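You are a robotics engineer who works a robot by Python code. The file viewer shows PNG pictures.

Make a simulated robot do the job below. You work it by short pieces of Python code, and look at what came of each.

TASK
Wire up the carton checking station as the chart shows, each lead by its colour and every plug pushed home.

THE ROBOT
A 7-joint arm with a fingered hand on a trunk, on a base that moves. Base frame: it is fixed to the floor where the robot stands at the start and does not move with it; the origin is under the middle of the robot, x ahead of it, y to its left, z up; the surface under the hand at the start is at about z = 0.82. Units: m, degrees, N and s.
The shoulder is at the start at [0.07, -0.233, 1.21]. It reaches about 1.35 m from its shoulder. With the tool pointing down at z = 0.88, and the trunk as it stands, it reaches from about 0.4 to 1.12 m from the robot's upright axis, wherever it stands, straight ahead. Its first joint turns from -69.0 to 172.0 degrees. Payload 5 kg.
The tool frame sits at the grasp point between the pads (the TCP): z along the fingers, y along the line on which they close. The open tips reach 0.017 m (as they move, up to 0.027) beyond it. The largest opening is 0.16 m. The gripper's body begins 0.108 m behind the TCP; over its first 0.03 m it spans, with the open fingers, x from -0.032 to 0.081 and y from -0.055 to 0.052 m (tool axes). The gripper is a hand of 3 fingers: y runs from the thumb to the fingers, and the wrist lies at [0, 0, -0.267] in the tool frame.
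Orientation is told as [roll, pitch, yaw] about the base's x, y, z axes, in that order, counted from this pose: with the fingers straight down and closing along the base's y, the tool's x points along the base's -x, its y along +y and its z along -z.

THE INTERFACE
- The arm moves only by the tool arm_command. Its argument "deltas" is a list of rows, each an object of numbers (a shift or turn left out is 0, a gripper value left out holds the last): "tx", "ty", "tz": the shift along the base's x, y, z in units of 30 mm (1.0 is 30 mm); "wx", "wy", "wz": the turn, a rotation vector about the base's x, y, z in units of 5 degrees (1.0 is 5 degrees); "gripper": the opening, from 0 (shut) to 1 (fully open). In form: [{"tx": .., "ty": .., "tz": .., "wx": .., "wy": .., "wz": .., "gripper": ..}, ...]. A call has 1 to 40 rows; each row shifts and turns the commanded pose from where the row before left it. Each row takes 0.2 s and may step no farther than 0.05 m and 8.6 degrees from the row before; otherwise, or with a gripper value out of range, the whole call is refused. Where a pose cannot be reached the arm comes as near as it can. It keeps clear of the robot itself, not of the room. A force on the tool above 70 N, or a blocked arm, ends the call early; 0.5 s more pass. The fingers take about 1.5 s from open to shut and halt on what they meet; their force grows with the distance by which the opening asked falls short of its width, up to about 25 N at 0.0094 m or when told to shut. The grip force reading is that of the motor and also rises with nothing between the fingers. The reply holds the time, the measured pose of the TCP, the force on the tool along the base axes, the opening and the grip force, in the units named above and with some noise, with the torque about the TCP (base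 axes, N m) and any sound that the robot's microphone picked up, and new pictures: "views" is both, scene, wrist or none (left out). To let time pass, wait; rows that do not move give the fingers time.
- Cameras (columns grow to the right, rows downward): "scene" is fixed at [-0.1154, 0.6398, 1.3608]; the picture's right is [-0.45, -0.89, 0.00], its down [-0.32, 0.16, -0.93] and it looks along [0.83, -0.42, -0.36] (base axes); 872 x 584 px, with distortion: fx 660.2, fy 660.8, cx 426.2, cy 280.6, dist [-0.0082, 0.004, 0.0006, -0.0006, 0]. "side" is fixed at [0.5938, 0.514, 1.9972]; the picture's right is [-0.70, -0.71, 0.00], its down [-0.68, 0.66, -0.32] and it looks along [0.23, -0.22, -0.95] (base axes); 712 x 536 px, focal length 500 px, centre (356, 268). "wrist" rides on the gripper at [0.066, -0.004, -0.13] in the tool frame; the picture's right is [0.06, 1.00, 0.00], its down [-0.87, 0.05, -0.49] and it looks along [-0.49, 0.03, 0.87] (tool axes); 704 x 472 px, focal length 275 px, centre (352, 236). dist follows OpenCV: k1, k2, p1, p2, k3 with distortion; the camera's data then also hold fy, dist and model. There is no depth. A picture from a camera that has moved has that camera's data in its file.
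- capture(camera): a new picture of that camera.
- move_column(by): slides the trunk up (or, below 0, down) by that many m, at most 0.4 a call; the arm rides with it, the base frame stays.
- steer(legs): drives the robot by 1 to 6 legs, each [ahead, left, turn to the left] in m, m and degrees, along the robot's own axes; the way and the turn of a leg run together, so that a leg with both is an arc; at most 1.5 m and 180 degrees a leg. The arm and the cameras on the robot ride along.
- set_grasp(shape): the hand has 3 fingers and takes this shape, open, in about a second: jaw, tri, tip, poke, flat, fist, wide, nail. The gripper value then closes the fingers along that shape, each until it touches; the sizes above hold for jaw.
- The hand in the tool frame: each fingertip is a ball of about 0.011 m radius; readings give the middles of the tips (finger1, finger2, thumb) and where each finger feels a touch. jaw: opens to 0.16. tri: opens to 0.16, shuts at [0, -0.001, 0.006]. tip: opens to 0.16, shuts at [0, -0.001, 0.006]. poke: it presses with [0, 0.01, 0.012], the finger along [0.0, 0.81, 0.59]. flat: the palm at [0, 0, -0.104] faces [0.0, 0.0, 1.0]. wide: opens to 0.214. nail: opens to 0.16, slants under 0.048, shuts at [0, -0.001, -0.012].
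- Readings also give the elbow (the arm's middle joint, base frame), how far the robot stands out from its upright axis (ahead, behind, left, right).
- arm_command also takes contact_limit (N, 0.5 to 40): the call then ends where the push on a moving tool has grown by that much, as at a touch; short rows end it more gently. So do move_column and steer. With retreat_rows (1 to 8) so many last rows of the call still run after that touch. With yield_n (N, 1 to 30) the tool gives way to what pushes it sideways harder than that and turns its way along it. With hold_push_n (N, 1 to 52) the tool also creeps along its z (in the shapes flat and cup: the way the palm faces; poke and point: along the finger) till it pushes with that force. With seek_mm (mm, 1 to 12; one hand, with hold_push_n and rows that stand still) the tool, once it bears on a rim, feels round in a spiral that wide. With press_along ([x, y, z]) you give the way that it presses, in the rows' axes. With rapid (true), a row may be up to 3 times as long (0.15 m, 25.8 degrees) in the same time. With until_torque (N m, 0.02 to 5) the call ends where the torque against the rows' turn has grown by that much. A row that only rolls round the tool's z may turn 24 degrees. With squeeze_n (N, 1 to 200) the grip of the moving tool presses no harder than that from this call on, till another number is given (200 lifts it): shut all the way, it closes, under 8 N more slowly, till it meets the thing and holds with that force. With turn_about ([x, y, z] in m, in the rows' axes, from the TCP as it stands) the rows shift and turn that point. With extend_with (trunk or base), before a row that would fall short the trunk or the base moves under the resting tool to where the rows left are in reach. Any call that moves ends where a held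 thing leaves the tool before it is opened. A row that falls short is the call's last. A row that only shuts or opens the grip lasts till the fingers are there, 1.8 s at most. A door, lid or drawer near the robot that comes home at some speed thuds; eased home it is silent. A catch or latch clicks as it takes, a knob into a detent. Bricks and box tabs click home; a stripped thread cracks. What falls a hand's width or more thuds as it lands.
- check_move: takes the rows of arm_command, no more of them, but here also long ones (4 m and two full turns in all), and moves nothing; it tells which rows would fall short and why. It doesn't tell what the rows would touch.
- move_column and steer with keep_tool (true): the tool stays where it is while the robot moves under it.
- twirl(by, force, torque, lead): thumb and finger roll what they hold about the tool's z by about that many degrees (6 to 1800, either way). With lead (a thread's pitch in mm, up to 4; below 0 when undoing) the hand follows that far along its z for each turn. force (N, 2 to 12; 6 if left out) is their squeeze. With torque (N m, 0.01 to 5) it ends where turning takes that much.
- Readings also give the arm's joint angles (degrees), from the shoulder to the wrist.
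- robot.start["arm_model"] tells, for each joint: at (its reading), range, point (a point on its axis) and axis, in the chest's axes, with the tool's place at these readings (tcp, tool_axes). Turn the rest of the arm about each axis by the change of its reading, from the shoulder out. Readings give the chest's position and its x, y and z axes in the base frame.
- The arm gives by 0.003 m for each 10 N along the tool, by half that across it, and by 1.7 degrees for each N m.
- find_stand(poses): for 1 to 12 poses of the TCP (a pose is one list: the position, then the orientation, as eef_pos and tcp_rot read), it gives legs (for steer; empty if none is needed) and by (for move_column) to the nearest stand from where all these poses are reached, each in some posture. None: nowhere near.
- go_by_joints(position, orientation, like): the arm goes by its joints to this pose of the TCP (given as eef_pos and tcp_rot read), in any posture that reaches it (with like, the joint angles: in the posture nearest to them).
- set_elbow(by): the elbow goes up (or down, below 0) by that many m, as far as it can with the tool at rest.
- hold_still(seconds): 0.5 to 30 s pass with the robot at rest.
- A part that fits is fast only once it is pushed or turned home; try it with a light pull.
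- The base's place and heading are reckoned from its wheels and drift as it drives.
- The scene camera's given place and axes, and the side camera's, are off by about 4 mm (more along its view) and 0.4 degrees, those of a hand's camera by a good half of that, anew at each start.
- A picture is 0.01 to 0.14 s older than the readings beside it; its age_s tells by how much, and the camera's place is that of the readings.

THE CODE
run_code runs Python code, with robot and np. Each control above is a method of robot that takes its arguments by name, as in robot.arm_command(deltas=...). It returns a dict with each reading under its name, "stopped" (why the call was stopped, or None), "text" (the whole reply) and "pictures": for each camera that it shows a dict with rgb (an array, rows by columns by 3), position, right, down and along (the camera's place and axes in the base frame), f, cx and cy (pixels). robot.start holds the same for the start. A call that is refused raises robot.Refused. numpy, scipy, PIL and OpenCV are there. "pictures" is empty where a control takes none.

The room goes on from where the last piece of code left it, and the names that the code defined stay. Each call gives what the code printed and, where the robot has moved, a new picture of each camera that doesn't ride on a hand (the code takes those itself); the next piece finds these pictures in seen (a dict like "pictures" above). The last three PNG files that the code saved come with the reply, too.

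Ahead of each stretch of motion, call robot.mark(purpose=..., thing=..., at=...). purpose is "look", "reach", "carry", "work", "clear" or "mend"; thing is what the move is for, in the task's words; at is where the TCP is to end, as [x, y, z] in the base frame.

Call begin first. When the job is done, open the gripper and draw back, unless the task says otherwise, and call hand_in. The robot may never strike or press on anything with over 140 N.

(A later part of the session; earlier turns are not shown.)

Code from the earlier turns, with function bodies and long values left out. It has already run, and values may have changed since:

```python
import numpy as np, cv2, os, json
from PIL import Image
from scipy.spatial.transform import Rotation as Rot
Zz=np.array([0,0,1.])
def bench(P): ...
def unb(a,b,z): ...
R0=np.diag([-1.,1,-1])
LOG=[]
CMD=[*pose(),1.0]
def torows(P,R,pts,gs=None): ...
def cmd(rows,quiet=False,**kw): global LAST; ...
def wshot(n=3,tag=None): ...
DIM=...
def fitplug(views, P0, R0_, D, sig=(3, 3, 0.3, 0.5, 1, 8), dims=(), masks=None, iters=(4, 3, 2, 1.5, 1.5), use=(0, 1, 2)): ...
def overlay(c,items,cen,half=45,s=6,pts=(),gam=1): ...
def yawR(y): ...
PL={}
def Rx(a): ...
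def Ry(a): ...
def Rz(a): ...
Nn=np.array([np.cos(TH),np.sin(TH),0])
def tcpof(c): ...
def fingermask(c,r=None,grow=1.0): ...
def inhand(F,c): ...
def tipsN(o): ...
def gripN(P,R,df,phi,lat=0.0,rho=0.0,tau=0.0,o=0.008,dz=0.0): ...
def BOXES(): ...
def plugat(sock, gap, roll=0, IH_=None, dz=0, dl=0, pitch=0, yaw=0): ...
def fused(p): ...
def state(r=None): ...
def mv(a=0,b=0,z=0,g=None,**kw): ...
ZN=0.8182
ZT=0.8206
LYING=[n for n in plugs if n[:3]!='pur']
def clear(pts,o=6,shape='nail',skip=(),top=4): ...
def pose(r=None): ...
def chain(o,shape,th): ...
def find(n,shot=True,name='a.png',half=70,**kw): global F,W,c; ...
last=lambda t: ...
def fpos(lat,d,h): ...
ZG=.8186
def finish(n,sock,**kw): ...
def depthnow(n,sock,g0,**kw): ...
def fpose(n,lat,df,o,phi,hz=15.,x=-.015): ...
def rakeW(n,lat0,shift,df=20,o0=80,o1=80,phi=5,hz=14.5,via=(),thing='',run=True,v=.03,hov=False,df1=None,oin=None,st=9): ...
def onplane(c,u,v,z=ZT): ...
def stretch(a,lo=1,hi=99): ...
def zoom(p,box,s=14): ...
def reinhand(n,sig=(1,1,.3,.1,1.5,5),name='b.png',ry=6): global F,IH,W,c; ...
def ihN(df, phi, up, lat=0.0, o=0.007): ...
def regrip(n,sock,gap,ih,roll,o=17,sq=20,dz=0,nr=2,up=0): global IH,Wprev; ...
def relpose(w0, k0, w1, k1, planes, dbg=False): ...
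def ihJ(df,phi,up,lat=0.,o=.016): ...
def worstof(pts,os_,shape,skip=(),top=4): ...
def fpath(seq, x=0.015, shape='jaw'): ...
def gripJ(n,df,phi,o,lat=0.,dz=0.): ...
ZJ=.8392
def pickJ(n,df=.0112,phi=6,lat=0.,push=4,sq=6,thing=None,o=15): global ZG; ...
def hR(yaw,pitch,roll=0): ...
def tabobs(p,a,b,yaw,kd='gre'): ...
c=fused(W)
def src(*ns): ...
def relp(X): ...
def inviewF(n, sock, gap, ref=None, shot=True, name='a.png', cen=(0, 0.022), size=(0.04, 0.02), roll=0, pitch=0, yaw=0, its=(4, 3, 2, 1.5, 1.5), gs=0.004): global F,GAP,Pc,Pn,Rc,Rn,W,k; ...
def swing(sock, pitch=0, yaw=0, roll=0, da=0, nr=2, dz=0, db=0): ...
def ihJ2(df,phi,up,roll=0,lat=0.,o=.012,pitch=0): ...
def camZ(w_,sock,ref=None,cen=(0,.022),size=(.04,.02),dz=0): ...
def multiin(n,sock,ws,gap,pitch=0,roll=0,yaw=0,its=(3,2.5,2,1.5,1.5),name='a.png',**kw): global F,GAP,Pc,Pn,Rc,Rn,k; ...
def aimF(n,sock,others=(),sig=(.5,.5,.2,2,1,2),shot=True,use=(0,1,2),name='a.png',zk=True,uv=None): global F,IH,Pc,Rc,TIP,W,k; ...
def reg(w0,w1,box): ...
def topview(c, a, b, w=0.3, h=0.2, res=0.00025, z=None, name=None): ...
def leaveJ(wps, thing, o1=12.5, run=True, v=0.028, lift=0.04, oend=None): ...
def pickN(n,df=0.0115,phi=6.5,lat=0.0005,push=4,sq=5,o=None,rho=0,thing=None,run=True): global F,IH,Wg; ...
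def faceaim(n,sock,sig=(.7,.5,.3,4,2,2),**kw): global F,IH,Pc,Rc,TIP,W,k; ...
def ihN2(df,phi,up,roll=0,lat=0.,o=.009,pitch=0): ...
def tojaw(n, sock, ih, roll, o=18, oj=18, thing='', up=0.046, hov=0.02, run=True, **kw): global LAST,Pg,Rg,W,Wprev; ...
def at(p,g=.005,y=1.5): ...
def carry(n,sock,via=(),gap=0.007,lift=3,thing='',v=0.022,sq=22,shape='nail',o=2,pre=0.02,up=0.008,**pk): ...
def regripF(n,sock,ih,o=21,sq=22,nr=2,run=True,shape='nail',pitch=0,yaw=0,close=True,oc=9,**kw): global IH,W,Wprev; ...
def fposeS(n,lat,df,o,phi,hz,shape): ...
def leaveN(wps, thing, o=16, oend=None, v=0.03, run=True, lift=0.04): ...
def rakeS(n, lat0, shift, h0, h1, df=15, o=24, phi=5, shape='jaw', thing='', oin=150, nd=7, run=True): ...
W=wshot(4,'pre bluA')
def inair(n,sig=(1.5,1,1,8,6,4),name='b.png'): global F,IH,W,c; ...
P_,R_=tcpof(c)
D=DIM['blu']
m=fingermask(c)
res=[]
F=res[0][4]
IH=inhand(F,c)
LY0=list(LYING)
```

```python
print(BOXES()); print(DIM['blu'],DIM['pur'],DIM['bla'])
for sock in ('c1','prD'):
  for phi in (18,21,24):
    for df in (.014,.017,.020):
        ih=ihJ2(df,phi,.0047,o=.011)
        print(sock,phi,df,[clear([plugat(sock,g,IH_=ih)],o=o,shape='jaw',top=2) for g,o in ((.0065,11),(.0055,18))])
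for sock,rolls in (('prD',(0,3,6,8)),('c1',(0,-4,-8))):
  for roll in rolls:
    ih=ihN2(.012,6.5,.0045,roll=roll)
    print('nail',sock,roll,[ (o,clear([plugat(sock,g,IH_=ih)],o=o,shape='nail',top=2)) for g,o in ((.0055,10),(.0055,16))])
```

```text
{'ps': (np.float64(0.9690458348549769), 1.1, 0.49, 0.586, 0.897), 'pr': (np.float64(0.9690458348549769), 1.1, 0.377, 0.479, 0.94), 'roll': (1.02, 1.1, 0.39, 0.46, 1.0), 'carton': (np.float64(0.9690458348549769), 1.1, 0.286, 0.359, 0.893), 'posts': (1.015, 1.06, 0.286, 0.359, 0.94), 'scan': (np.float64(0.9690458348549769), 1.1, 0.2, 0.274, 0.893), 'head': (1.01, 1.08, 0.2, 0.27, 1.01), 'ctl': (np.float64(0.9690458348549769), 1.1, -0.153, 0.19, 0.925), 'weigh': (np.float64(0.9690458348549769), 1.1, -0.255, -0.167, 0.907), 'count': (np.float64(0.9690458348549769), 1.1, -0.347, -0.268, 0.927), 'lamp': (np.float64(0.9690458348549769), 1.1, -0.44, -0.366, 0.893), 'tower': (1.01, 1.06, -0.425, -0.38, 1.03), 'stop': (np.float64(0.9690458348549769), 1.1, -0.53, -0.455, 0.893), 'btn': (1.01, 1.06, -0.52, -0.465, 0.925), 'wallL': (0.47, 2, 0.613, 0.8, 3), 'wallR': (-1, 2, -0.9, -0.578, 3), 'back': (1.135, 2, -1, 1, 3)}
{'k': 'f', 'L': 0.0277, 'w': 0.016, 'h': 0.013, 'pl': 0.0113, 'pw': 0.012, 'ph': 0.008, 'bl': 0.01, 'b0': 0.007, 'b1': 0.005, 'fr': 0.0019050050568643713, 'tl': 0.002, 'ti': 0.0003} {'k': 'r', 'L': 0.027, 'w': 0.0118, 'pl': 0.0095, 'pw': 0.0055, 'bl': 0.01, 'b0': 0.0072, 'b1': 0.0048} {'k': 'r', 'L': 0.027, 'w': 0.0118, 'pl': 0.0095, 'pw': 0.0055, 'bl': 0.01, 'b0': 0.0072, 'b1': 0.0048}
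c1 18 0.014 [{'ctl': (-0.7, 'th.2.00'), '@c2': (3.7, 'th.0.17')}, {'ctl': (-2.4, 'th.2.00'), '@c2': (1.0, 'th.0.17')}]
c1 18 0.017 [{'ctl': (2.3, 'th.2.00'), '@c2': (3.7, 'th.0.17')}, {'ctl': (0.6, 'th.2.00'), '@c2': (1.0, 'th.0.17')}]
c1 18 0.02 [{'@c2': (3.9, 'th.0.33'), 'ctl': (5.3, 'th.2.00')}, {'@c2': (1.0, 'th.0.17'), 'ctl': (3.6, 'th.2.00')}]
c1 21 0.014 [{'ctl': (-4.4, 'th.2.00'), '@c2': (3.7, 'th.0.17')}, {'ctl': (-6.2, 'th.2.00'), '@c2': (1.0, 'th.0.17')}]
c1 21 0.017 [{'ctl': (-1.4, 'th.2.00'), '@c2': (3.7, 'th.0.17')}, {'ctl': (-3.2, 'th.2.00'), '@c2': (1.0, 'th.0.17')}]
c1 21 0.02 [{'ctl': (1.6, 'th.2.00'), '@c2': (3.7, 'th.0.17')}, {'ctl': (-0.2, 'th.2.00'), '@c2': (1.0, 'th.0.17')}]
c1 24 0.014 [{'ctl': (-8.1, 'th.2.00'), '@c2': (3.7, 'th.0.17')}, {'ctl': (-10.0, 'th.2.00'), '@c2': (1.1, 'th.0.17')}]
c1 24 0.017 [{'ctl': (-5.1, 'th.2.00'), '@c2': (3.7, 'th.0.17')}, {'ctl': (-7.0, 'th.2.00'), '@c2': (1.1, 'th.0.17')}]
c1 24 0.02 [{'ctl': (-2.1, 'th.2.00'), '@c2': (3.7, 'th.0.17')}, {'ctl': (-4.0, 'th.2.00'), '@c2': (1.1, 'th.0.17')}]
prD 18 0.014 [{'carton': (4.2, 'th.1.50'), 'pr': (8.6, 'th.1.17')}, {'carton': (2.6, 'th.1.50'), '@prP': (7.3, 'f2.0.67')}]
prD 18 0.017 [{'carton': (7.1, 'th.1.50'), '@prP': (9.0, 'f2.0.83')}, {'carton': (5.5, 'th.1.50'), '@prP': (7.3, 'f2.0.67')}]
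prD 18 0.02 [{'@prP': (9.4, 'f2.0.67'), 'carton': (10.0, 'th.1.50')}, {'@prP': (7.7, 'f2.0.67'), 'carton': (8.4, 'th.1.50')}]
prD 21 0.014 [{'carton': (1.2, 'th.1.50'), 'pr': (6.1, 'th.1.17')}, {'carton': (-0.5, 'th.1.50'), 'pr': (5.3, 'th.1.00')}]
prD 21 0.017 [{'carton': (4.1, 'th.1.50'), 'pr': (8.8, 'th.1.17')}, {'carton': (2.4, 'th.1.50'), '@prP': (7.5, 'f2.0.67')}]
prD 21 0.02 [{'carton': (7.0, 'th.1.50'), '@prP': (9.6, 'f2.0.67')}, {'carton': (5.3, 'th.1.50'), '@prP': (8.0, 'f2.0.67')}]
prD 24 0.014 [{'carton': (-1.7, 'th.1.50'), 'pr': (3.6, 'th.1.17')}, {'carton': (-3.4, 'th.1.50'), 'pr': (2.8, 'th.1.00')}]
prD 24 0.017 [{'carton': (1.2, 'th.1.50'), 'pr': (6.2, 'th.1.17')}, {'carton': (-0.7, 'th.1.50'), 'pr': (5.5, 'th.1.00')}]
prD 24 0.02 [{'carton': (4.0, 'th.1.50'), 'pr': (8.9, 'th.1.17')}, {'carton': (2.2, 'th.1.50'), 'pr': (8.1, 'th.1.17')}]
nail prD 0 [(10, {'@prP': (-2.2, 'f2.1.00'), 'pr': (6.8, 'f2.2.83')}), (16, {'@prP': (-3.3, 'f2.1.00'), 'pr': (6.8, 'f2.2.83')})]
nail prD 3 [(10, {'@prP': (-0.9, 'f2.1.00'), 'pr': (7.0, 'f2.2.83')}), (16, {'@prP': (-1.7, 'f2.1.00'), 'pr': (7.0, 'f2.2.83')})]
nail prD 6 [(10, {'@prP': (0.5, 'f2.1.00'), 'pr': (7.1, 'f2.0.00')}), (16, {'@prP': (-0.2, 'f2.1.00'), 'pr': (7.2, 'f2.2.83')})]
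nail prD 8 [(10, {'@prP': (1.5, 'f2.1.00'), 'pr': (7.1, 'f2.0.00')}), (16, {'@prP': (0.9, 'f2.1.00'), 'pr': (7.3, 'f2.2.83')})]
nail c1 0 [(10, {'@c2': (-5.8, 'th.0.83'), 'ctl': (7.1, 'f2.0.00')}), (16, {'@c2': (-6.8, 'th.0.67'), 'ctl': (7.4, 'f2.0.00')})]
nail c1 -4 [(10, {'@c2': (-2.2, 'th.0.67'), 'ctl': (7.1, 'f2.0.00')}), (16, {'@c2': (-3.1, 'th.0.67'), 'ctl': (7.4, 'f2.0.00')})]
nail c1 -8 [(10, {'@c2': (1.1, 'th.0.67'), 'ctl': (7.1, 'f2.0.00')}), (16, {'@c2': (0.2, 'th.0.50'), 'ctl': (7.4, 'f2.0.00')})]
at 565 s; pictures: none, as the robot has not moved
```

```python
for sh in ('nail','jaw'):
    for o in (10,16,22):
        print(sh,o,np.round(chain(o,sh,0),1).tolist(),np.round(chain(o,sh,1),1).tolist())
for i in list(range(224,240))+list(range(255,300)):
    rows,kw,r=LOG[i]; print(i,len(rows),{k_:v for k_,v in kw.items() if k_!='press_along'},np.round(bench(np.array(r['eef_pos'])),4),r['tcp_rot'],r['opening'],r['finger_force'],r.get('touch'))
```

```text
nail 10 [[16.0, -11.6, 10.5], [41.4, -20.4, 11.0], [63.6, -55.9, 12.5], [36.7, -107.5, 14.0]] [[-17.0, -13.1, 11.5], [-40.5, -21.4, 12.3], [-64.1, -56.6, 14.0], [-37.3, -106.8, 16.0]]
nail 16 [[19.0, -11.7, 10.5], [44.4, -20.7, 11.0], [65.5, -56.9, 12.5], [36.7, -107.5, 14.0]] [[-20.0, -13.2, 11.5], [-43.5, -21.4, 12.3], [-65.7, -57.5, 14.0], [-37.3, -106.8, 16.0]]
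nail 22 [[22.0, -11.8, 10.5], [47.3, -21.1, 11.0], [67.2, -57.9, 12.5], [36.7, -107.5, 14.0]] [[-23.0, -13.2, 11.5], [-46.5, -21.4, 12.3], [-67.2, -58.4, 14.0], [-37.3, -106.8, 16.0]]
jaw 10 [[16.0, 6.0, 10.5], [35.9, -12.1, 11.0], [51.2, -51.1, 12.5], [36.7, -107.5, 14.0]] [[-17.0, 5.0, 11.5], [-29.6, -16.5, 12.3], [-52.7, -52.0, 14.0], [-37.3, -106.8, 16.0]]
jaw 16 [[19.0, 6.0, 10.5], [38.2, -12.8, 11.0], [53.6, -51.8, 12.5], [36.7, -107.5, 14.0]] [[-20.0, 5.0, 11.5], [-31.5, -17.1, 12.3], [-54.6, -52.6, 14.0], [-37.3, -106.8, 16.0]]
jaw 22 [[22.0, 6.0, 10.5], [40.6, -13.5, 11.0], [55.8, -52.5, 12.5], [36.7, -107.5, 14.0]] [[-23.0, 5.0, 11.5], [-33.4, -17.6, 12.3], [-56.4, -53.2, 14.0], [-37.3, -106.8, 16.0]]
224 3 {'hold_push_n': 4, 'squeeze_n': 6} [0.8747 0.1029 0.8199] [0.0, 0.1, 96.7] 0.0084 5.8 [[0.0125, 0.0016, -0.0062], [-0.0146, 0.0074, -0.0118], [0.0003, -0.0098, -0.011]]
225 3 {} [0.8751 0.1012 0.8425] [-0.2, 0.1, 96.7] 0.0071 6.3 [[0.0106, 0.0019, -0.0079], [-0.0144, 0.0079, -0.0106], [0.0004, -0.008, -0.0114]]
226 17 {'squeeze_n': 6} [ 0.9269 -0.2131  0.8432] [-0.2, 0.1, 16.3] 0.0073 5.6 [[0.0113, 0.0023, -0.0077], [-0.0148, 0.0083, -0.0108], [0.0002, -0.0071, -0.0124]]
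227 2 {} [ 0.9289 -0.2108  0.8451] [6.3, 0.0, 18.6] 0.0073 5.8 [[0.0108, 0.0024, -0.0082], [-0.0144, 0.0073, -0.0109], [-0.0004, -0.0069, -0.0123]]
228 4 {'contact_limit': 3.5} [ 0.9334 -0.2108  0.8435] [6.3, 0.0, 18.6] 0.0073 6.3 [[0.0113, 0.0015, -0.0068], [-0.0152, 0.0082, -0.011], [0.0004, -0.0083, -0.0105]]
229 5 {'contact_limit': 4} [ 0.9343 -0.2111  0.8434] [6.3, 0.0, 18.6] 0.0072 6.0 [[0.0121, 0.001, -0.0059], [-0.0156, 0.0081, -0.0111], [-0.0011, -0.0082, -0.0111]]
230 6 {'hold_push_n': 10, 'squeeze_n': 15} [ 0.9381 -0.212   0.8447] [6.3, 0.1, 18.7] 0.0065 15.2 [[0.0123, 0.0006, -0.0048], [-0.0152, 0.0088, -0.0105], [-0.0012, -0.0086, -0.0098]]
231 7 {'squeeze_n': 22} [ 0.9384 -0.2129  0.8407] [3.4, -0.4, 24.2] 0.01 10.1 [[0.0132, 0.0041, -0.0106], [-0.0137, 0.0059, -0.0121], [-0.0009, -0.0087, -0.0119]]
232 2 {} [ 0.9382 -0.2129  0.8405] [3.4, -0.4, 24.2] 0.0077 18.4 [[0.0128, 0.0041, -0.0114], [-0.0136, 0.0058, -0.0132], [-0.0012, -0.0081, -0.013]]
233 5 {'hold_push_n': 19} [ 0.9431 -0.2132  0.8395] [3.4, -0.4, 24.2] 0.0067 22.2 [[0.0144, 0.0039, -0.0116], [-0.0142, 0.0069, -0.0116], [-0.0011, -0.0084, -0.013]]
234 2 {} [ 0.9441 -0.2114  0.841 ] [3.5, -0.4, 24.1] 0.0215 0.0 None
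235 19 {} [0.79   0.1897 0.8695] [0.0, -0.2, 127.1] 0.053 0.0 None
236 4 {} [0.7863 0.1882 0.8288] [0.0, -0.1, 127.6] 0.053 0.1 None
237 5 {} [0.7997 0.1888 0.8246] [0.0, -0.1, 127.6] 0.0291 0.1 None
238 3 {} [0.7933 0.1884 0.8181] [0.0, 0.2, 125.2] 0.0191 0.2 [None, None, [0.0004, -0.0211, -0.0016]]
239 2 {'hold_push_n': 4} [0.7934 0.1886 0.8179] [-0.1, 0.1, 125.3] 0.0188 0.0 [None, [-0.0144, 0.0205, -0.0019], [-0.0002, -0.0209, -0.0015]]
255 4 {'contact_limit': 3} [0.9311 0.5483 0.8569] [5.5, -0.9, 25.2] 0.0111 13.9 [[0.0136, 0.0062, 0.0034], [-0.014, 0.006, 0.0052], [-0.0014, -0.0052, 0.0042]]
256 6 {'contact_limit': 3.5} [0.9382 0.5479 0.8576] [5.5, -1.0, 25.3] 0.0111 14.3 [[0.0132, 0.0059, 0.0041], [-0.0147, 0.0057, 0.0048], [-0.0014, -0.0051, 0.0045]]
257 2 {'squeeze_n': 22} [0.9382 0.5478 0.8574] [5.5, -1.0, 25.3] 0.0107 22.0 [[0.0126, 0.0066, 0.0034], [-0.0143, 0.0062, 0.0047], [-0.0009, -0.0059, 0.004]]
258 6 {'hold_push_n': 17} [0.9446 0.5487 0.8576] [5.5, -0.8, 25.3] 0.0103 22.6 [[0.0132, 0.0062, 0.0038], [-0.0136, 0.0067, 0.0048], [-0.0009, -0.0054, 0.0035]]
259 3 {} [0.9454 0.5472 0.8579] [5.5, -1.0, 25.2] 0.0145 0.0 [None, None, [0.0013, -0.0344, -0.0001]]
260 5 {} [0.9307 0.524  0.9051] [5.5, -1.2, 26.7] 0.0133 0.1 None
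261 14 {} [0.7222 0.1838 0.8934] [0.1, -0.1, 110.2] 0.1189 0.0 None
262 12 {} [0.7199 0.1876 0.8222] [0.0, -0.1, 115.9] 0.0224 0.0 None
263 5 {} [0.747  0.1892 0.8229] [0.0, -0.1, 115.7] 0.0228 0.1 None
264 3 {} [0.7371 0.1891 0.8197] [-0.1, 0.0, 112.8] 0.0187 0.1 None
265 2 {'hold_push_n': 4} [0.7371 0.1891 0.8192] [0.0, 0.0, 112.8] 0.0189 0.0 [[0.0147, 0.0188, -0.0005], None, None]
266 3 {'hold_push_n': 4, 'squeeze_n': 6} [0.7369 0.1893 0.8197] [0.0, 0.0, 112.8] 0.0044 5.7 [[0.0123, 0.001, -0.0094], [-0.0148, 0.0045, -0.0087], [0.0003, -0.0063, -0.0099]]
267 3 {} [0.7365 0.1886 0.8442] [-0.2, 0.0, 112.8] 0.0038 6.3 [[0.0117, 0.0011, -0.0084], [-0.0143, 0.0039, -0.0092], [0.0004, -0.0058, -0.0098]]
268 18 {'squeeze_n': 7} [0.9262 0.1123 0.8419] [-15.2, 0.0, 20.2] 0.0037 7.2 [[0.0121, 0.0009, -0.0081], [-0.0153, 0.0032, -0.009], [0.0001, -0.0066, -0.0099]]
269 2 {} [0.9309 0.1129 0.8444] [-14.8, 0.4, 19.8] 0.0037 7.1 [[0.0117, 0.0005, -0.0079], [-0.015, 0.0032, -0.0085], [-0.0007, -0.0077, -0.0102]]
270 5 {'contact_limit': 2.5} [0.9354 0.1137 0.8445] [-14.7, 0.4, 19.8] 0.0035 6.8 [[0.01, 0.001, -0.0036], [-0.0155, 0.0046, -0.0089], [-0.001, -0.006, -0.0084]]
271 2 {'squeeze_n': 16} [0.9347 0.1124 0.8451] [-14.5, 2.5, 20.3] 0.0017 16.0 [[0.01, 0.002, -0.0032], [-0.0139, 0.0046, -0.0082], [-0.002, -0.006, -0.0057]]
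272 6 {'hold_push_n': 9} [0.9382 0.1147 0.8451] [-14.6, 2.6, 20.4] 0.0016 15.9 [[0.0108, 0.0022, -0.0032], [-0.0146, 0.0039, -0.0088], [-0.0016, -0.0053, -0.0061]]
273 9 {'squeeze_n': 20} [0.9389 0.1095 0.843 ] [-18.4, -2.7, 25.0] 0.0046 19.9 [[0.013, 0.0035, -0.0098], [-0.0144, 0.006, -0.0104], [-0.0002, -0.0046, -0.011]]
274 1 {'squeeze_n': 22} [0.937  0.1104 0.8433] [-18.3, -1.6, 21.9] 0.0044 21.7 [[0.0131, 0.0045, -0.0101], [-0.0152, 0.0068, -0.0108], [-0.0002, -0.0054, -0.0106]]
275 5 {'hold_push_n': 17} [0.944  0.1104 0.8434] [-18.4, -1.5, 22.2] 0.0044 21.8 [[0.0124, 0.0038, -0.01], [-0.0146, 0.0057, -0.0105], [0.001, -0.0053, -0.0106]]
276 3 {'hold_push_n': 17} [0.9444 0.1105 0.8433] [-18.4, -1.5, 22.2] 0.0045 22.1 [[0.0138, 0.0044, -0.0101], [-0.0151, 0.0058, -0.0102], [-0.0002, -0.0055, -0.011]]
277 3 {} [0.9444 0.1109 0.8434] [-18.3, -1.6, 21.9] 0.0156 0.1 None
278 19 {} [0.6933 0.2822 0.8857] [0.1, -0.1, 129.5] 0.1186 0.0 None
279 10 {} [0.6945 0.2797 0.8453] [0.0, 0.2, 129.9] 0.0283 4.5 None
280 4 {} [0.7102 0.284  0.8413] [0.0, 0.2, 129.9] 0.0247 0.1 None
281 4 {} [0.703  0.2861 0.8409] [0.1, -0.1, 121.3] 0.0247 0.1 None
282 2 {'hold_push_n': 4} [0.703  0.2851 0.8387] [0.1, -0.1, 121.4] 0.0247 0.1 [None, [-0.0153, 0.0216, 0.0173], [-0.0007, -0.0259, 0.0172]]
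283 4 {'hold_push_n': 4, 'squeeze_n': 9} [0.7028 0.2841 0.8389] [0.3, 0.2, 121.5] 0.0092 8.3 [[0.0147, 0.0067, 0.0181], [-0.0143, 0.0061, 0.0061], [-0.0002, -0.0084, 0.0061]]
284 3 {} [0.7032 0.2845 0.86  ] [-0.1, -0.1, 121.4] 0.009 9.0 [[0.0113, 0.0023, 0.0127], [-0.0148, 0.0073, 0.0067], [-0.0011, -0.0075, 0.0061]]
Traceback (most recent call last):
  File "code307", line 5, in <module>
    rows,kw,r=LOG[i]; print(i,len(rows),{k_:v for k_,v in kw.items() if k_!='press_along'},np.round(bench(np.array(r['eef_pos'])),4),r['tcp_rot'],r['opening'],r['finger_force'],r.get('touch'))
              ~~~^^^
IndexError: list index out of range
at 565 s; pictures: none, as the robot has not moved
```

```python
LYING[:]=LY0
P,R=pose(); CMD[0],CMD[1]=P,R
robot.mark(purpose='mend',thing='blue plug, rolled in the jaw: set down to take it with the nails',at=(P+.015*Nn-.019*Zz).tolist())
r=cmd([mv(7,0,-5),mv(7,0,-8),mv(1,0,-4.5),mv(0,0,-1.5),mv(g=24),{},mv(z=10),mv(z=17)]); state()
LAST=robot.set_grasp(shape='nail'); CMD[0],CMD[1]=pose()
W=wshot(4,'over bluA'); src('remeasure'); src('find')
Image.fromarray(W['rgb'].astype(np.uint8)).resize((1056,708),Image.LANCZOS).save('a.png')
```

```text
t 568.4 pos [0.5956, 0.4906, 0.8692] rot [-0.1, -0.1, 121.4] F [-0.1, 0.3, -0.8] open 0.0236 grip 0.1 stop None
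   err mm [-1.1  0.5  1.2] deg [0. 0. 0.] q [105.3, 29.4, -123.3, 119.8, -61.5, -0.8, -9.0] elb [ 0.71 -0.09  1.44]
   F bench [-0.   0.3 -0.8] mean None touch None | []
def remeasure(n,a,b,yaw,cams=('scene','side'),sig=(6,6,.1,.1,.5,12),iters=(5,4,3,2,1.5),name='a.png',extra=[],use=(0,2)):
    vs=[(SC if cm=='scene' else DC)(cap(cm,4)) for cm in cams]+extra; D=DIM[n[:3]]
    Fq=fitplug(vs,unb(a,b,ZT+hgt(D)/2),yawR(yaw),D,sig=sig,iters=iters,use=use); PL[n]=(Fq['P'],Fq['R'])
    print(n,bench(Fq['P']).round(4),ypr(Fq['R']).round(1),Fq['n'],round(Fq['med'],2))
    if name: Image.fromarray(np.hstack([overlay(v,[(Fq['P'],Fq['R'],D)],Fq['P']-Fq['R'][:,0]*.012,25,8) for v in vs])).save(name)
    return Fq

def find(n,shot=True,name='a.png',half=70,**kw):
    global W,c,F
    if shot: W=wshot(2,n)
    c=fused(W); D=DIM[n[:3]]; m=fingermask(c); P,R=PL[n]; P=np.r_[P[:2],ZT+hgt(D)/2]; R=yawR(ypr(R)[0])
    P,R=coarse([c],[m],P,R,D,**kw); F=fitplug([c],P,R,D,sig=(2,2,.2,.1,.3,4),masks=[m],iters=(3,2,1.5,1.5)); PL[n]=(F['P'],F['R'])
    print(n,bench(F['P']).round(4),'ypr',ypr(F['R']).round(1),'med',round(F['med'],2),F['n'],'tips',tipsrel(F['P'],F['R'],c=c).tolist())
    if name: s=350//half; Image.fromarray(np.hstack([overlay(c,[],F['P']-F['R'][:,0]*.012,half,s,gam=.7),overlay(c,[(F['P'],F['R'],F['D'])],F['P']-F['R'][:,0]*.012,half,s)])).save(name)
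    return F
at 569 s; pictures: scene, side, a.png
```

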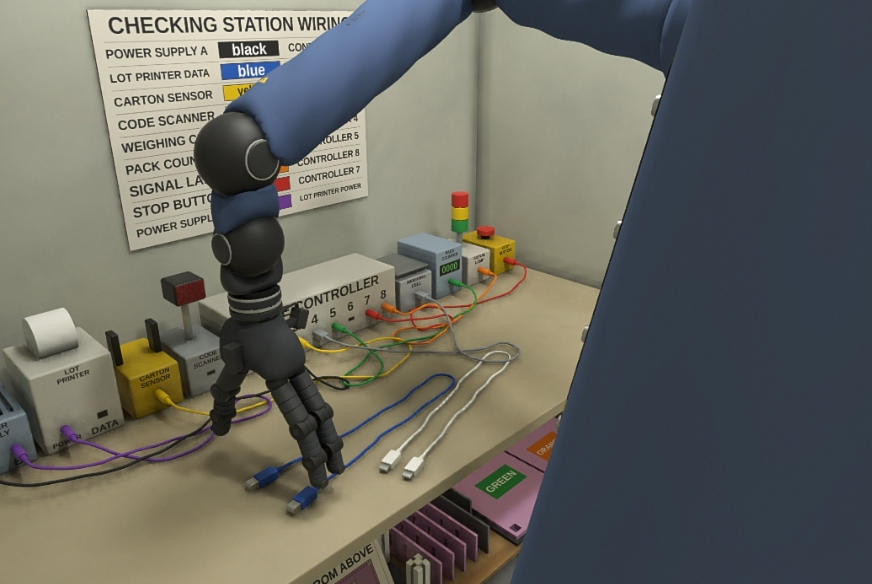

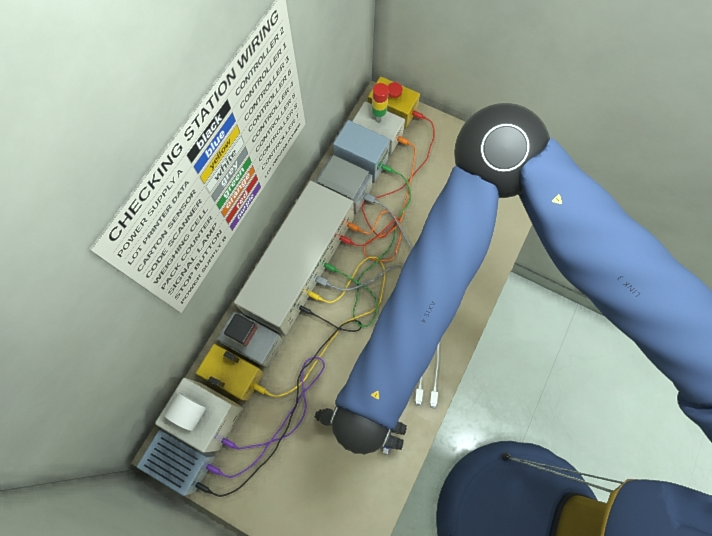

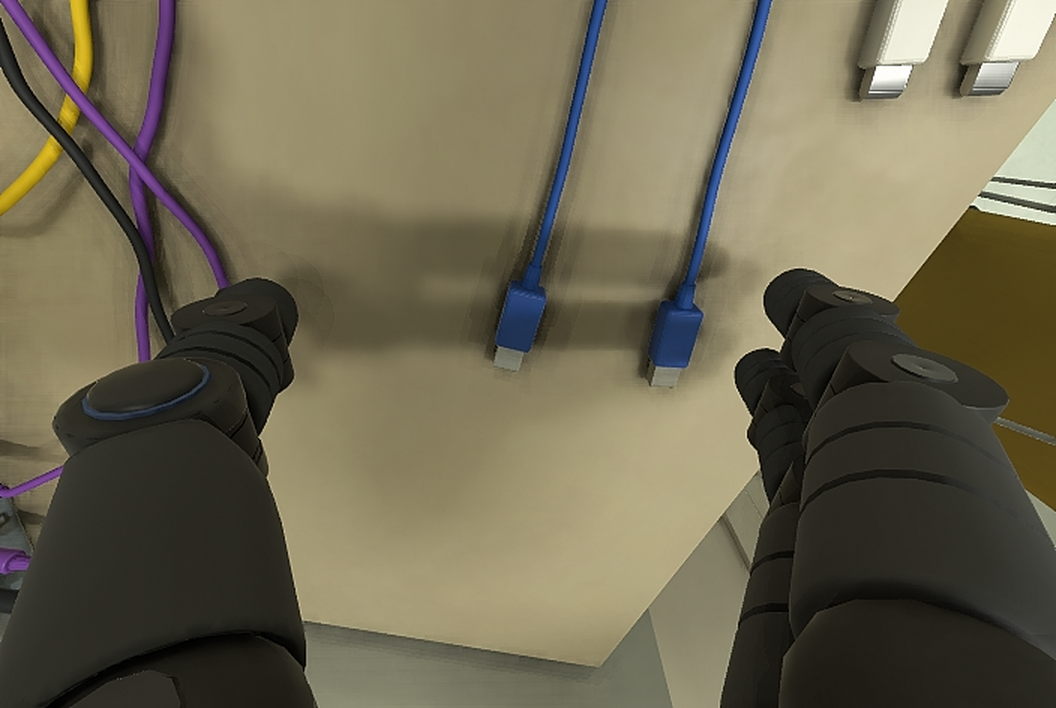

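```python
PL['bluA']=(unb(.716,.311,ZT+.0065),yawR(96))
find('bluA',shot=False,rx=6,ry=8,ryaw=10,st=.7,sy=2)
find('bluB',shot=False,name='b.png',rx=4,ry=4,ryaw=6,st=.7,sy=2)
for rho in (0,2,4): print(rho,[clear([gripN(*PL['bluA'],.0118,6.5,rho=rho)],o=o,shape='nail',top=3) for o in (22.5,10)])
```

```text
bluA [0.7153 0.3148 0.8271] ypr [91.3  0.1 -0. ] med 0.18 [148] tips [[-59.6, 82.6, 34.3], [-30.4, 89.1, 33.6], [-6.8, -88.5, 36.7]]
bluB [0.645  0.3029 0.827 ] ypr [102.7  -0.    0. ] med 0.19 [153] tips [[-45.9, 21.5, 34.4], [-16.0, 22.1, 33.6], [-27.9, -156.6, 36.8]]
0 [{'table': (-1.1, 'f2.0.00'), 'bluB': (3.5, 'f2.1.00'), 'bluA': (4.3, 'f2.0.00')}, {'bluA': (-2.0, 'f2.0.00'), 'table': (-1.3, 'f2.0.00'), 'bluB': (7.8, 'f2.1.17')}]
2 [{'table': (-1.5, 'th.0.00'), 'bluA': (4.3, 'f2.0.00'), 'bluB': (4.5, 'f2.1.00')}, {'bluA': (-1.9, 'f2.0.00'), 'table': (-1.4, 'th.0.00'), 'bluB': (9.2, 'f2.1.17')}]
4 [{'table': (-2.3, 'th.0.00'), 'bluA': (4.3, 'f2.0.00'), 'bluB': (5.7, 'f2.1.00')}, {'table': (-2.0, 'th.0.00'), 'bluA': (-1.9, 'f2.0.00'), 'bluB': (10.4, 'f2.1.00')}]
at 569 s; pictures: a.png, b.png
```

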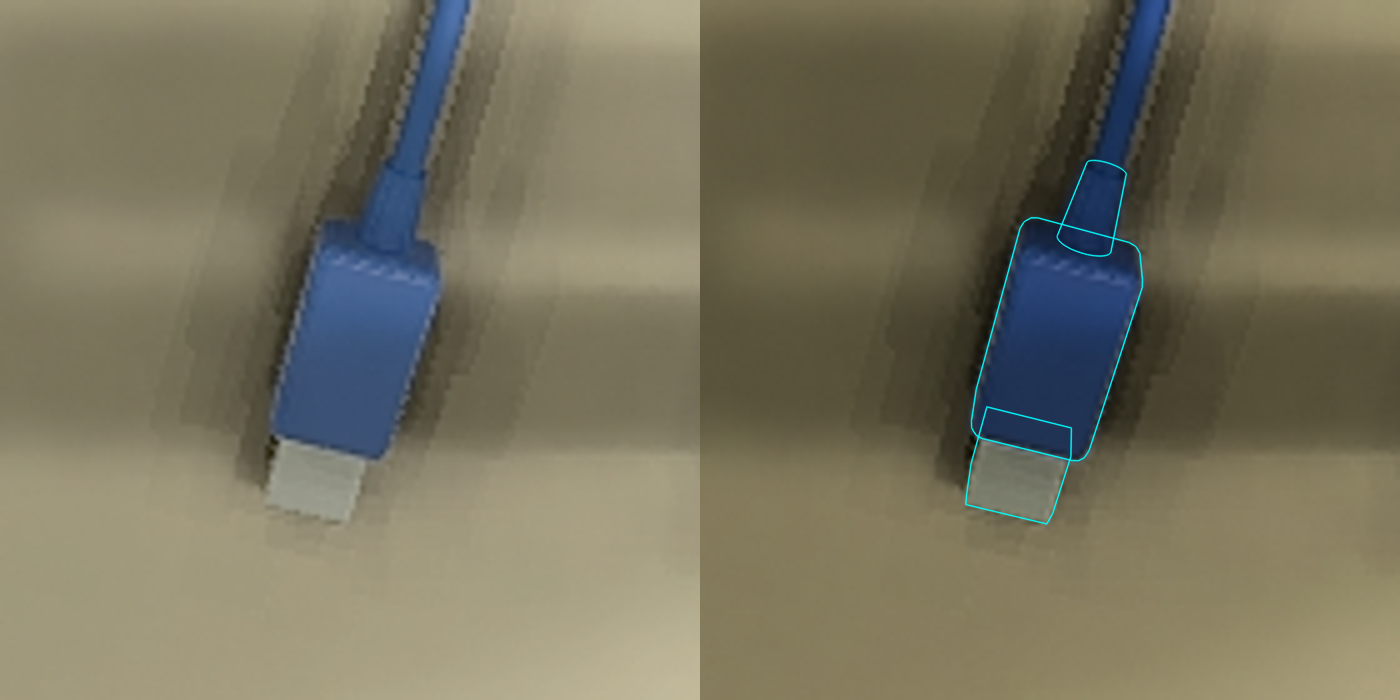

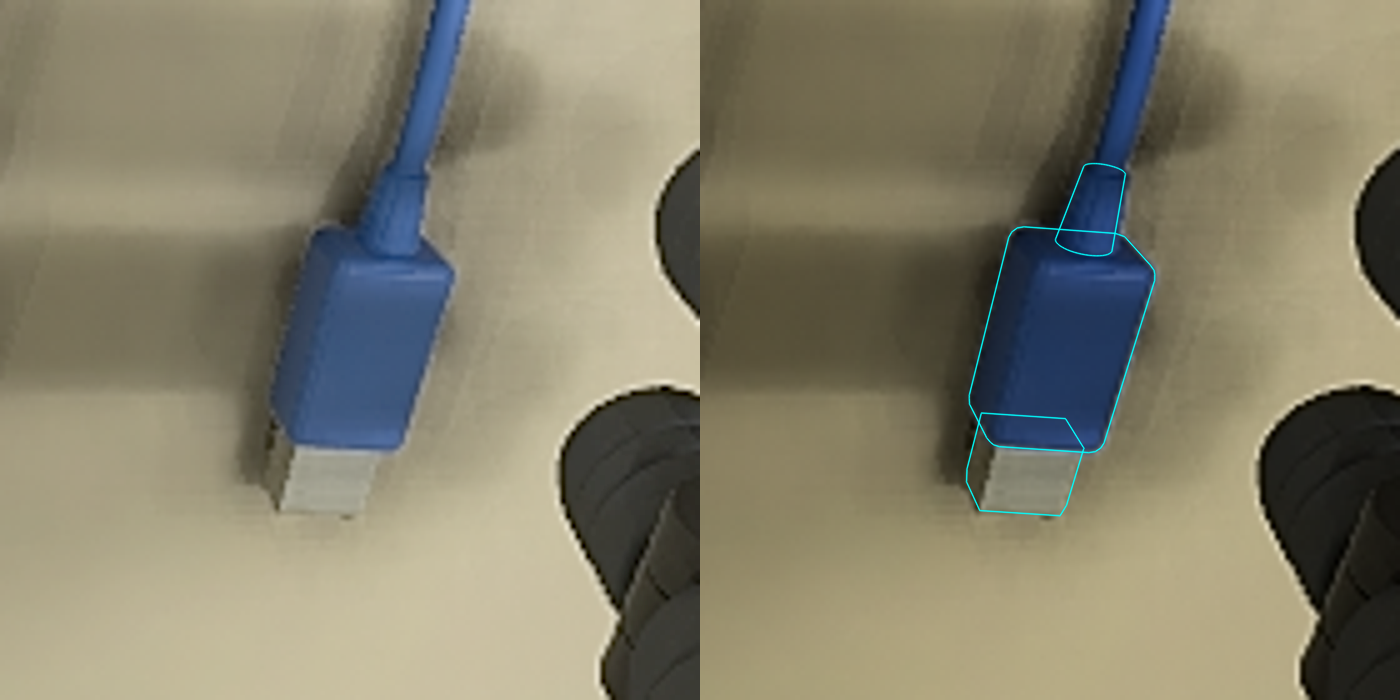

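```python
def hoverN(n,df=.0118,phi=6,o=22.5,h=.012,nr=5,thing=None,rho=0):
    # from a hover with wide fingers: turn and narrow on the way, then sink to just over the plug
    global W
    P,R=tcpof(fused(W)); CMD[0],CMD[1]=P,R; Pg,Rg=gripN(*PL[n],df,phi,lat=.0005,rho=rho)
    robot.mark(purpose='reach',thing=thing or n,at=Pg.tolist())
    w_=Rot.from_matrix(Rg@R.T).as_rotvec(); pts=[]
    for i in range(1,nr+1):
        f=i/nr; p_=P+(Pg-P)*f; p_[2]=P[2]+(min(P[2],.864)-P[2])*f; pts.append((p_,Rot.from_rotvec(w_*f).as_matrix()@R))
    z0=pts[-1][0][2]
    for f in (.25,.6,.88,1): pts.append((np.r_[Pg[:2],z0+(Pg[2]+h-z0)*f],Rg))
    rows=torows(P,R,pts); rows[0]['gripper']=o/160
    r=cmd(rows); state(); W=wshot(3,'low '+n)
hoverN('bluA',thing='blue plug for controller port 1',rho=1.5)
find('bluA',shot=False,rx=3,ry=3,ryaw=4,st=.5,sy=2)
```

```text
t 571.6 pos [0.5964, 0.4912, 0.8312] rot [1.5, -0.1, 115.2] F [-0.9, -0.4, -0.2] open 0.0401 grip 0.0 stop None
   err mm [ 0.5 -1.2  1. ] deg [0.  0.  0.1] q [101.6, 28.8, -123.9, 116.9, -60.4, -1.9, -4.8] elb [ 0.71 -0.08  1.4 ]
   F bench [-1.  -0.1 -0.2] mean None touch None | []
bluA [0.7144 0.3149 0.8272] ypr [91.6  0.1 -0. ] med 0.28 [162] tips [[-43.5, 19.9, 16.3], [-12.7, 22.1, 17.4], [-22.6, -33.5, 16.4]]
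at 572 s; pictures: scene, side, a.png
```

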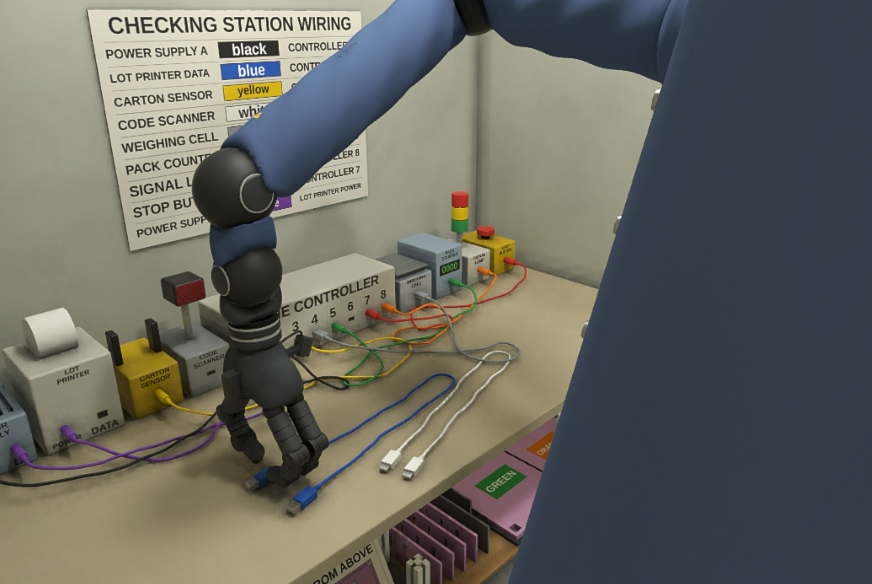

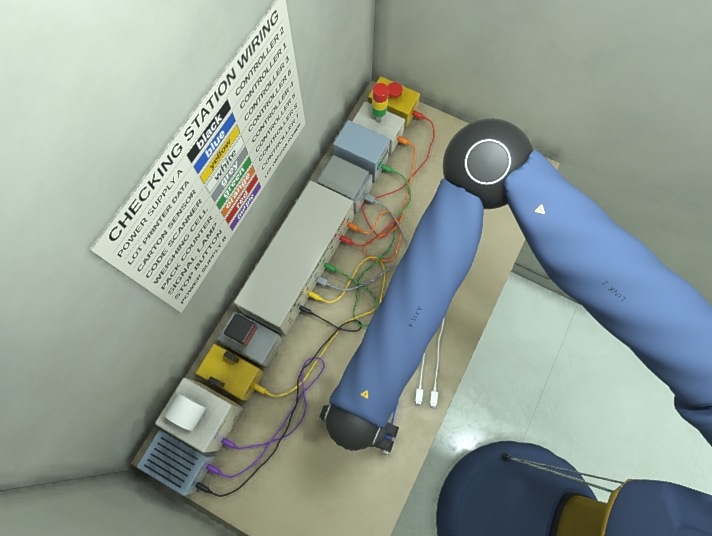

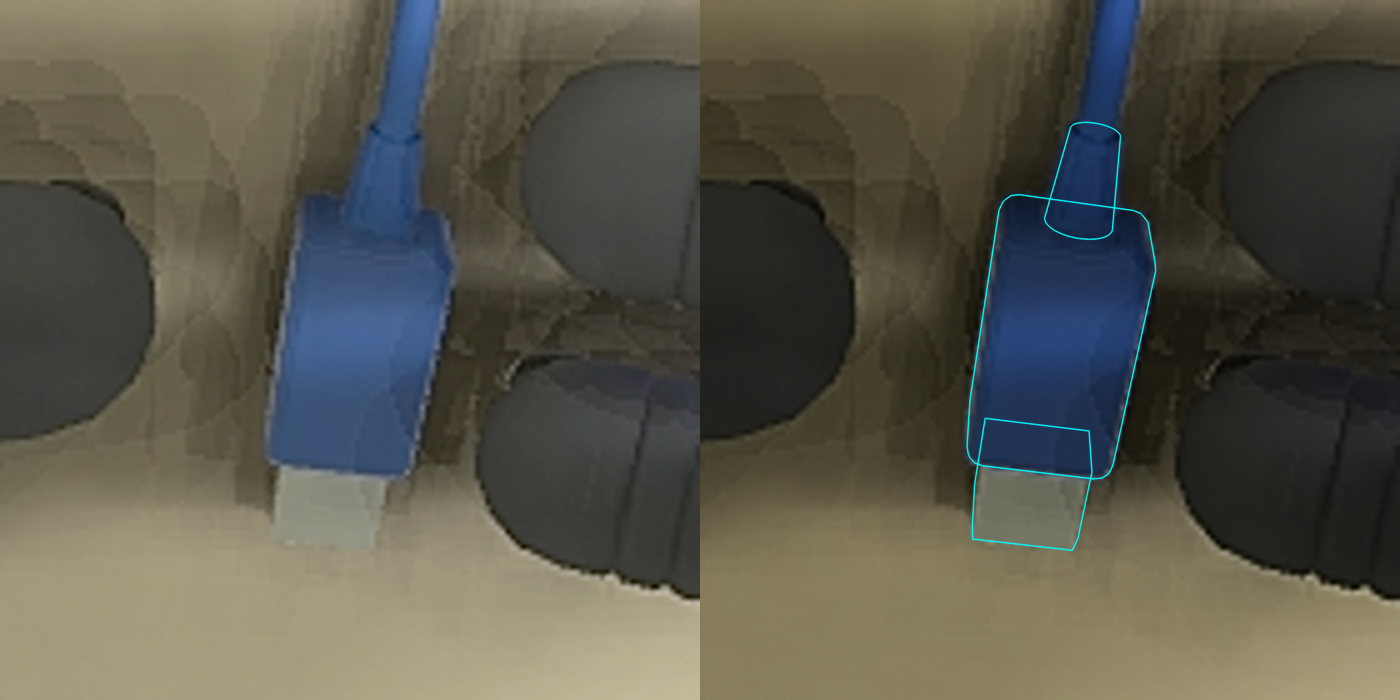

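```python
pickN('bluA',df=.0118,phi=6,sq=6,rho=1.5,thing='blue plug for controller port 1')
```

```text
[[0.0151, 0.0226, -0.0119], [-0.0149, 0.0205, -0.0116], [-0.0005, -0.0229, -0.014]]
down [0.594, 0.4926, 0.8183] [0.6, 0.2, 3.4] [None, None, [0.0002, -0.0226, -0.0024]]
t 575.1 pos [0.594, 0.4925, 0.818] rot [1.3, 0.1, 115.2] F [0.6, -1.0, 1.0] open 0.0091 grip 5.8 stop None
   err mm [-0.5  0.8 -1.2] deg [-0.1 -0.2 -0.2] q [100.5, 28.5, -124.2, 116.5, -60.1, -2.9, -5.0] elb [ 0.72 -0.08  1.4 ]
   F bench [ 0.3 -1.1  1. ] mean [-0.55, -0.32, 4.67] touch [[0.0124, 0.0016, -0.0084], [-0.015, 0.0081, -0.0114], [-0.0003, -0.0097, -0.0104]] | []
[[0.0154, 0.0101, -0.0118], [-0.0154, 0.0161, -0.0116], [0.0008, -0.0183, -0.0144]]
bluA ypr [96.7  0.1 -0. ] med 0.18 [102] tips [[-41.4, 10.5, 3.4], [-10.7, 16.9, 3.3], [-26.5, -17.7, 5.3]]
in hand [-25.9  -1.   -8.7] [-0.7  0.  -1.3]
at 575 s; pictures: scene, side, b.png
```

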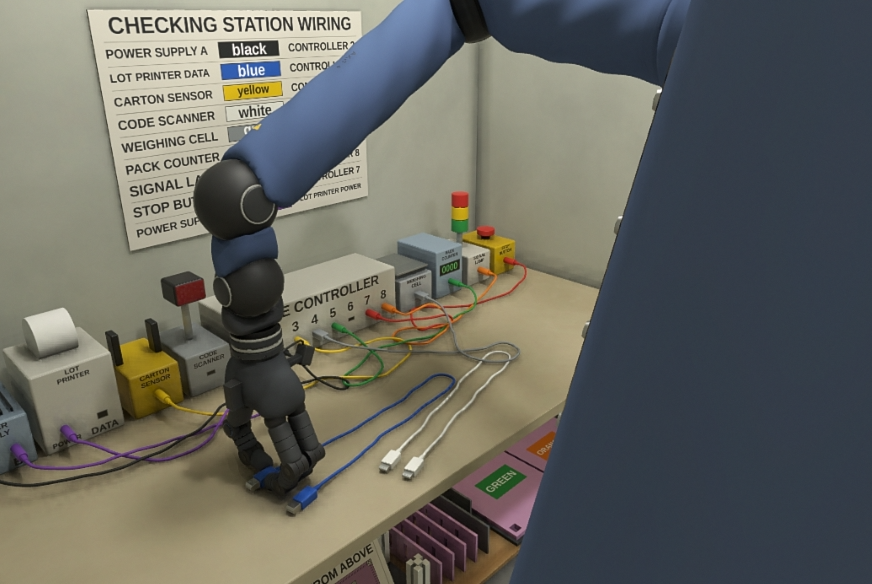

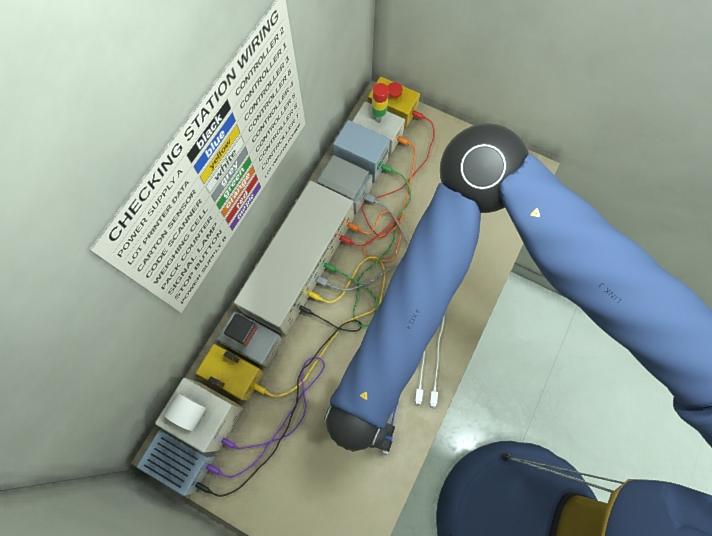

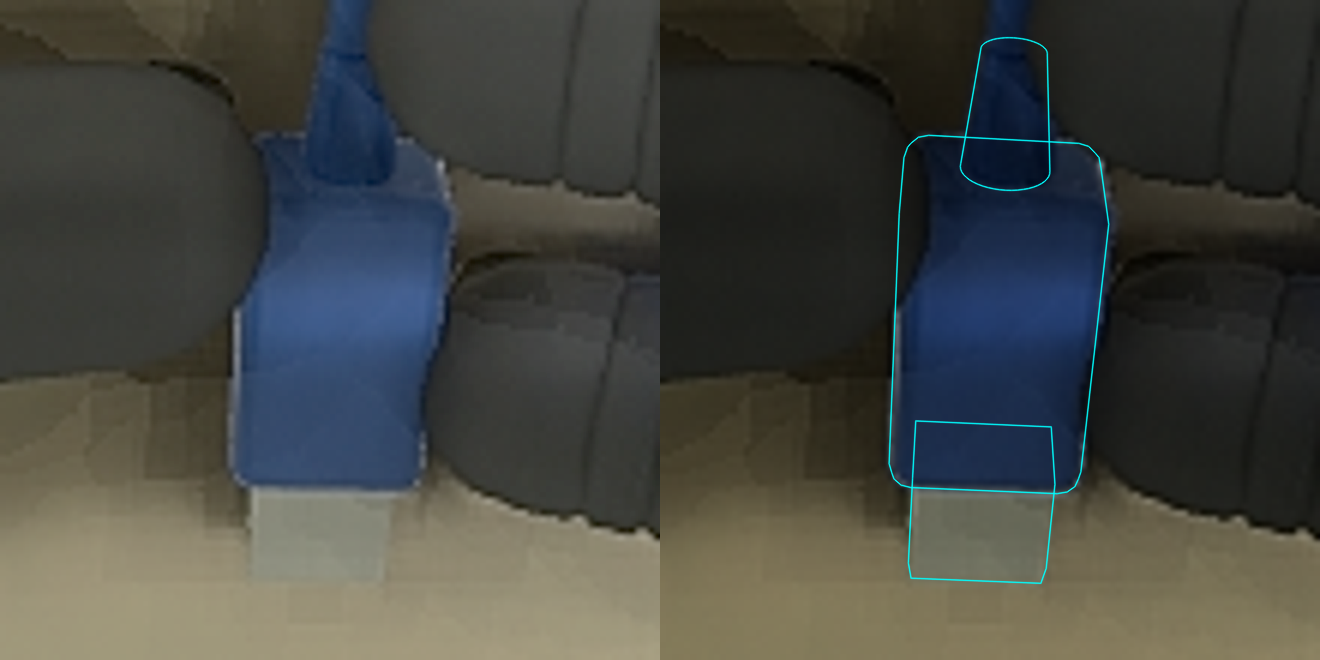

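```python
P1,R1=plugat('prD',DIM['blu']['pl']+.010)
robot.mark(purpose='carry',thing='blue plug, first to the printer data socket to change the grip there',at=P1.tolist())
CMD[0],CMD[1]=pose()
r=cmd([mv(z=8),mv(z=8),mv(z=8)]); state(); print(r['fingertips'])
inair('bluA',sig=(1,1,1,6,4,3))
```

```text
t 576.2 pos [0.5947, 0.4924, 0.8422] rot [1.3, 0.0, 115.3] F [0.2, -0.3, -0.1] open 0.0083 grip 5.7 stop None
   err mm [ 0.6 -0.3  0.2] deg [0.1 0.  0.1] q [102.2, 29.1, -123.1, 117.6, -61.4, -1.4, -4.3] elb [ 0.71 -0.08  1.41]
   F bench [ 0.1 -0.3 -0.1] mean None touch [[0.012, 0.0023, -0.009], [-0.0151, 0.007, -0.0121], [0.0, -0.0074, -0.0131]] | []
[[0.0154, 0.0101, -0.0118], [-0.0154, 0.0161, -0.0116], [0.0008, -0.0183, -0.0144]]
in hand [-26.3  -1.1  -8.2] [-1.4 -2.2 -4.7] 0.15 tips [[-41.8, 9.7, 6.1], [-11.2, 16.5, 5.3], [-26.4, -18.4, 5.8]]
at 576 s; pictures: scene, side, b.png
```

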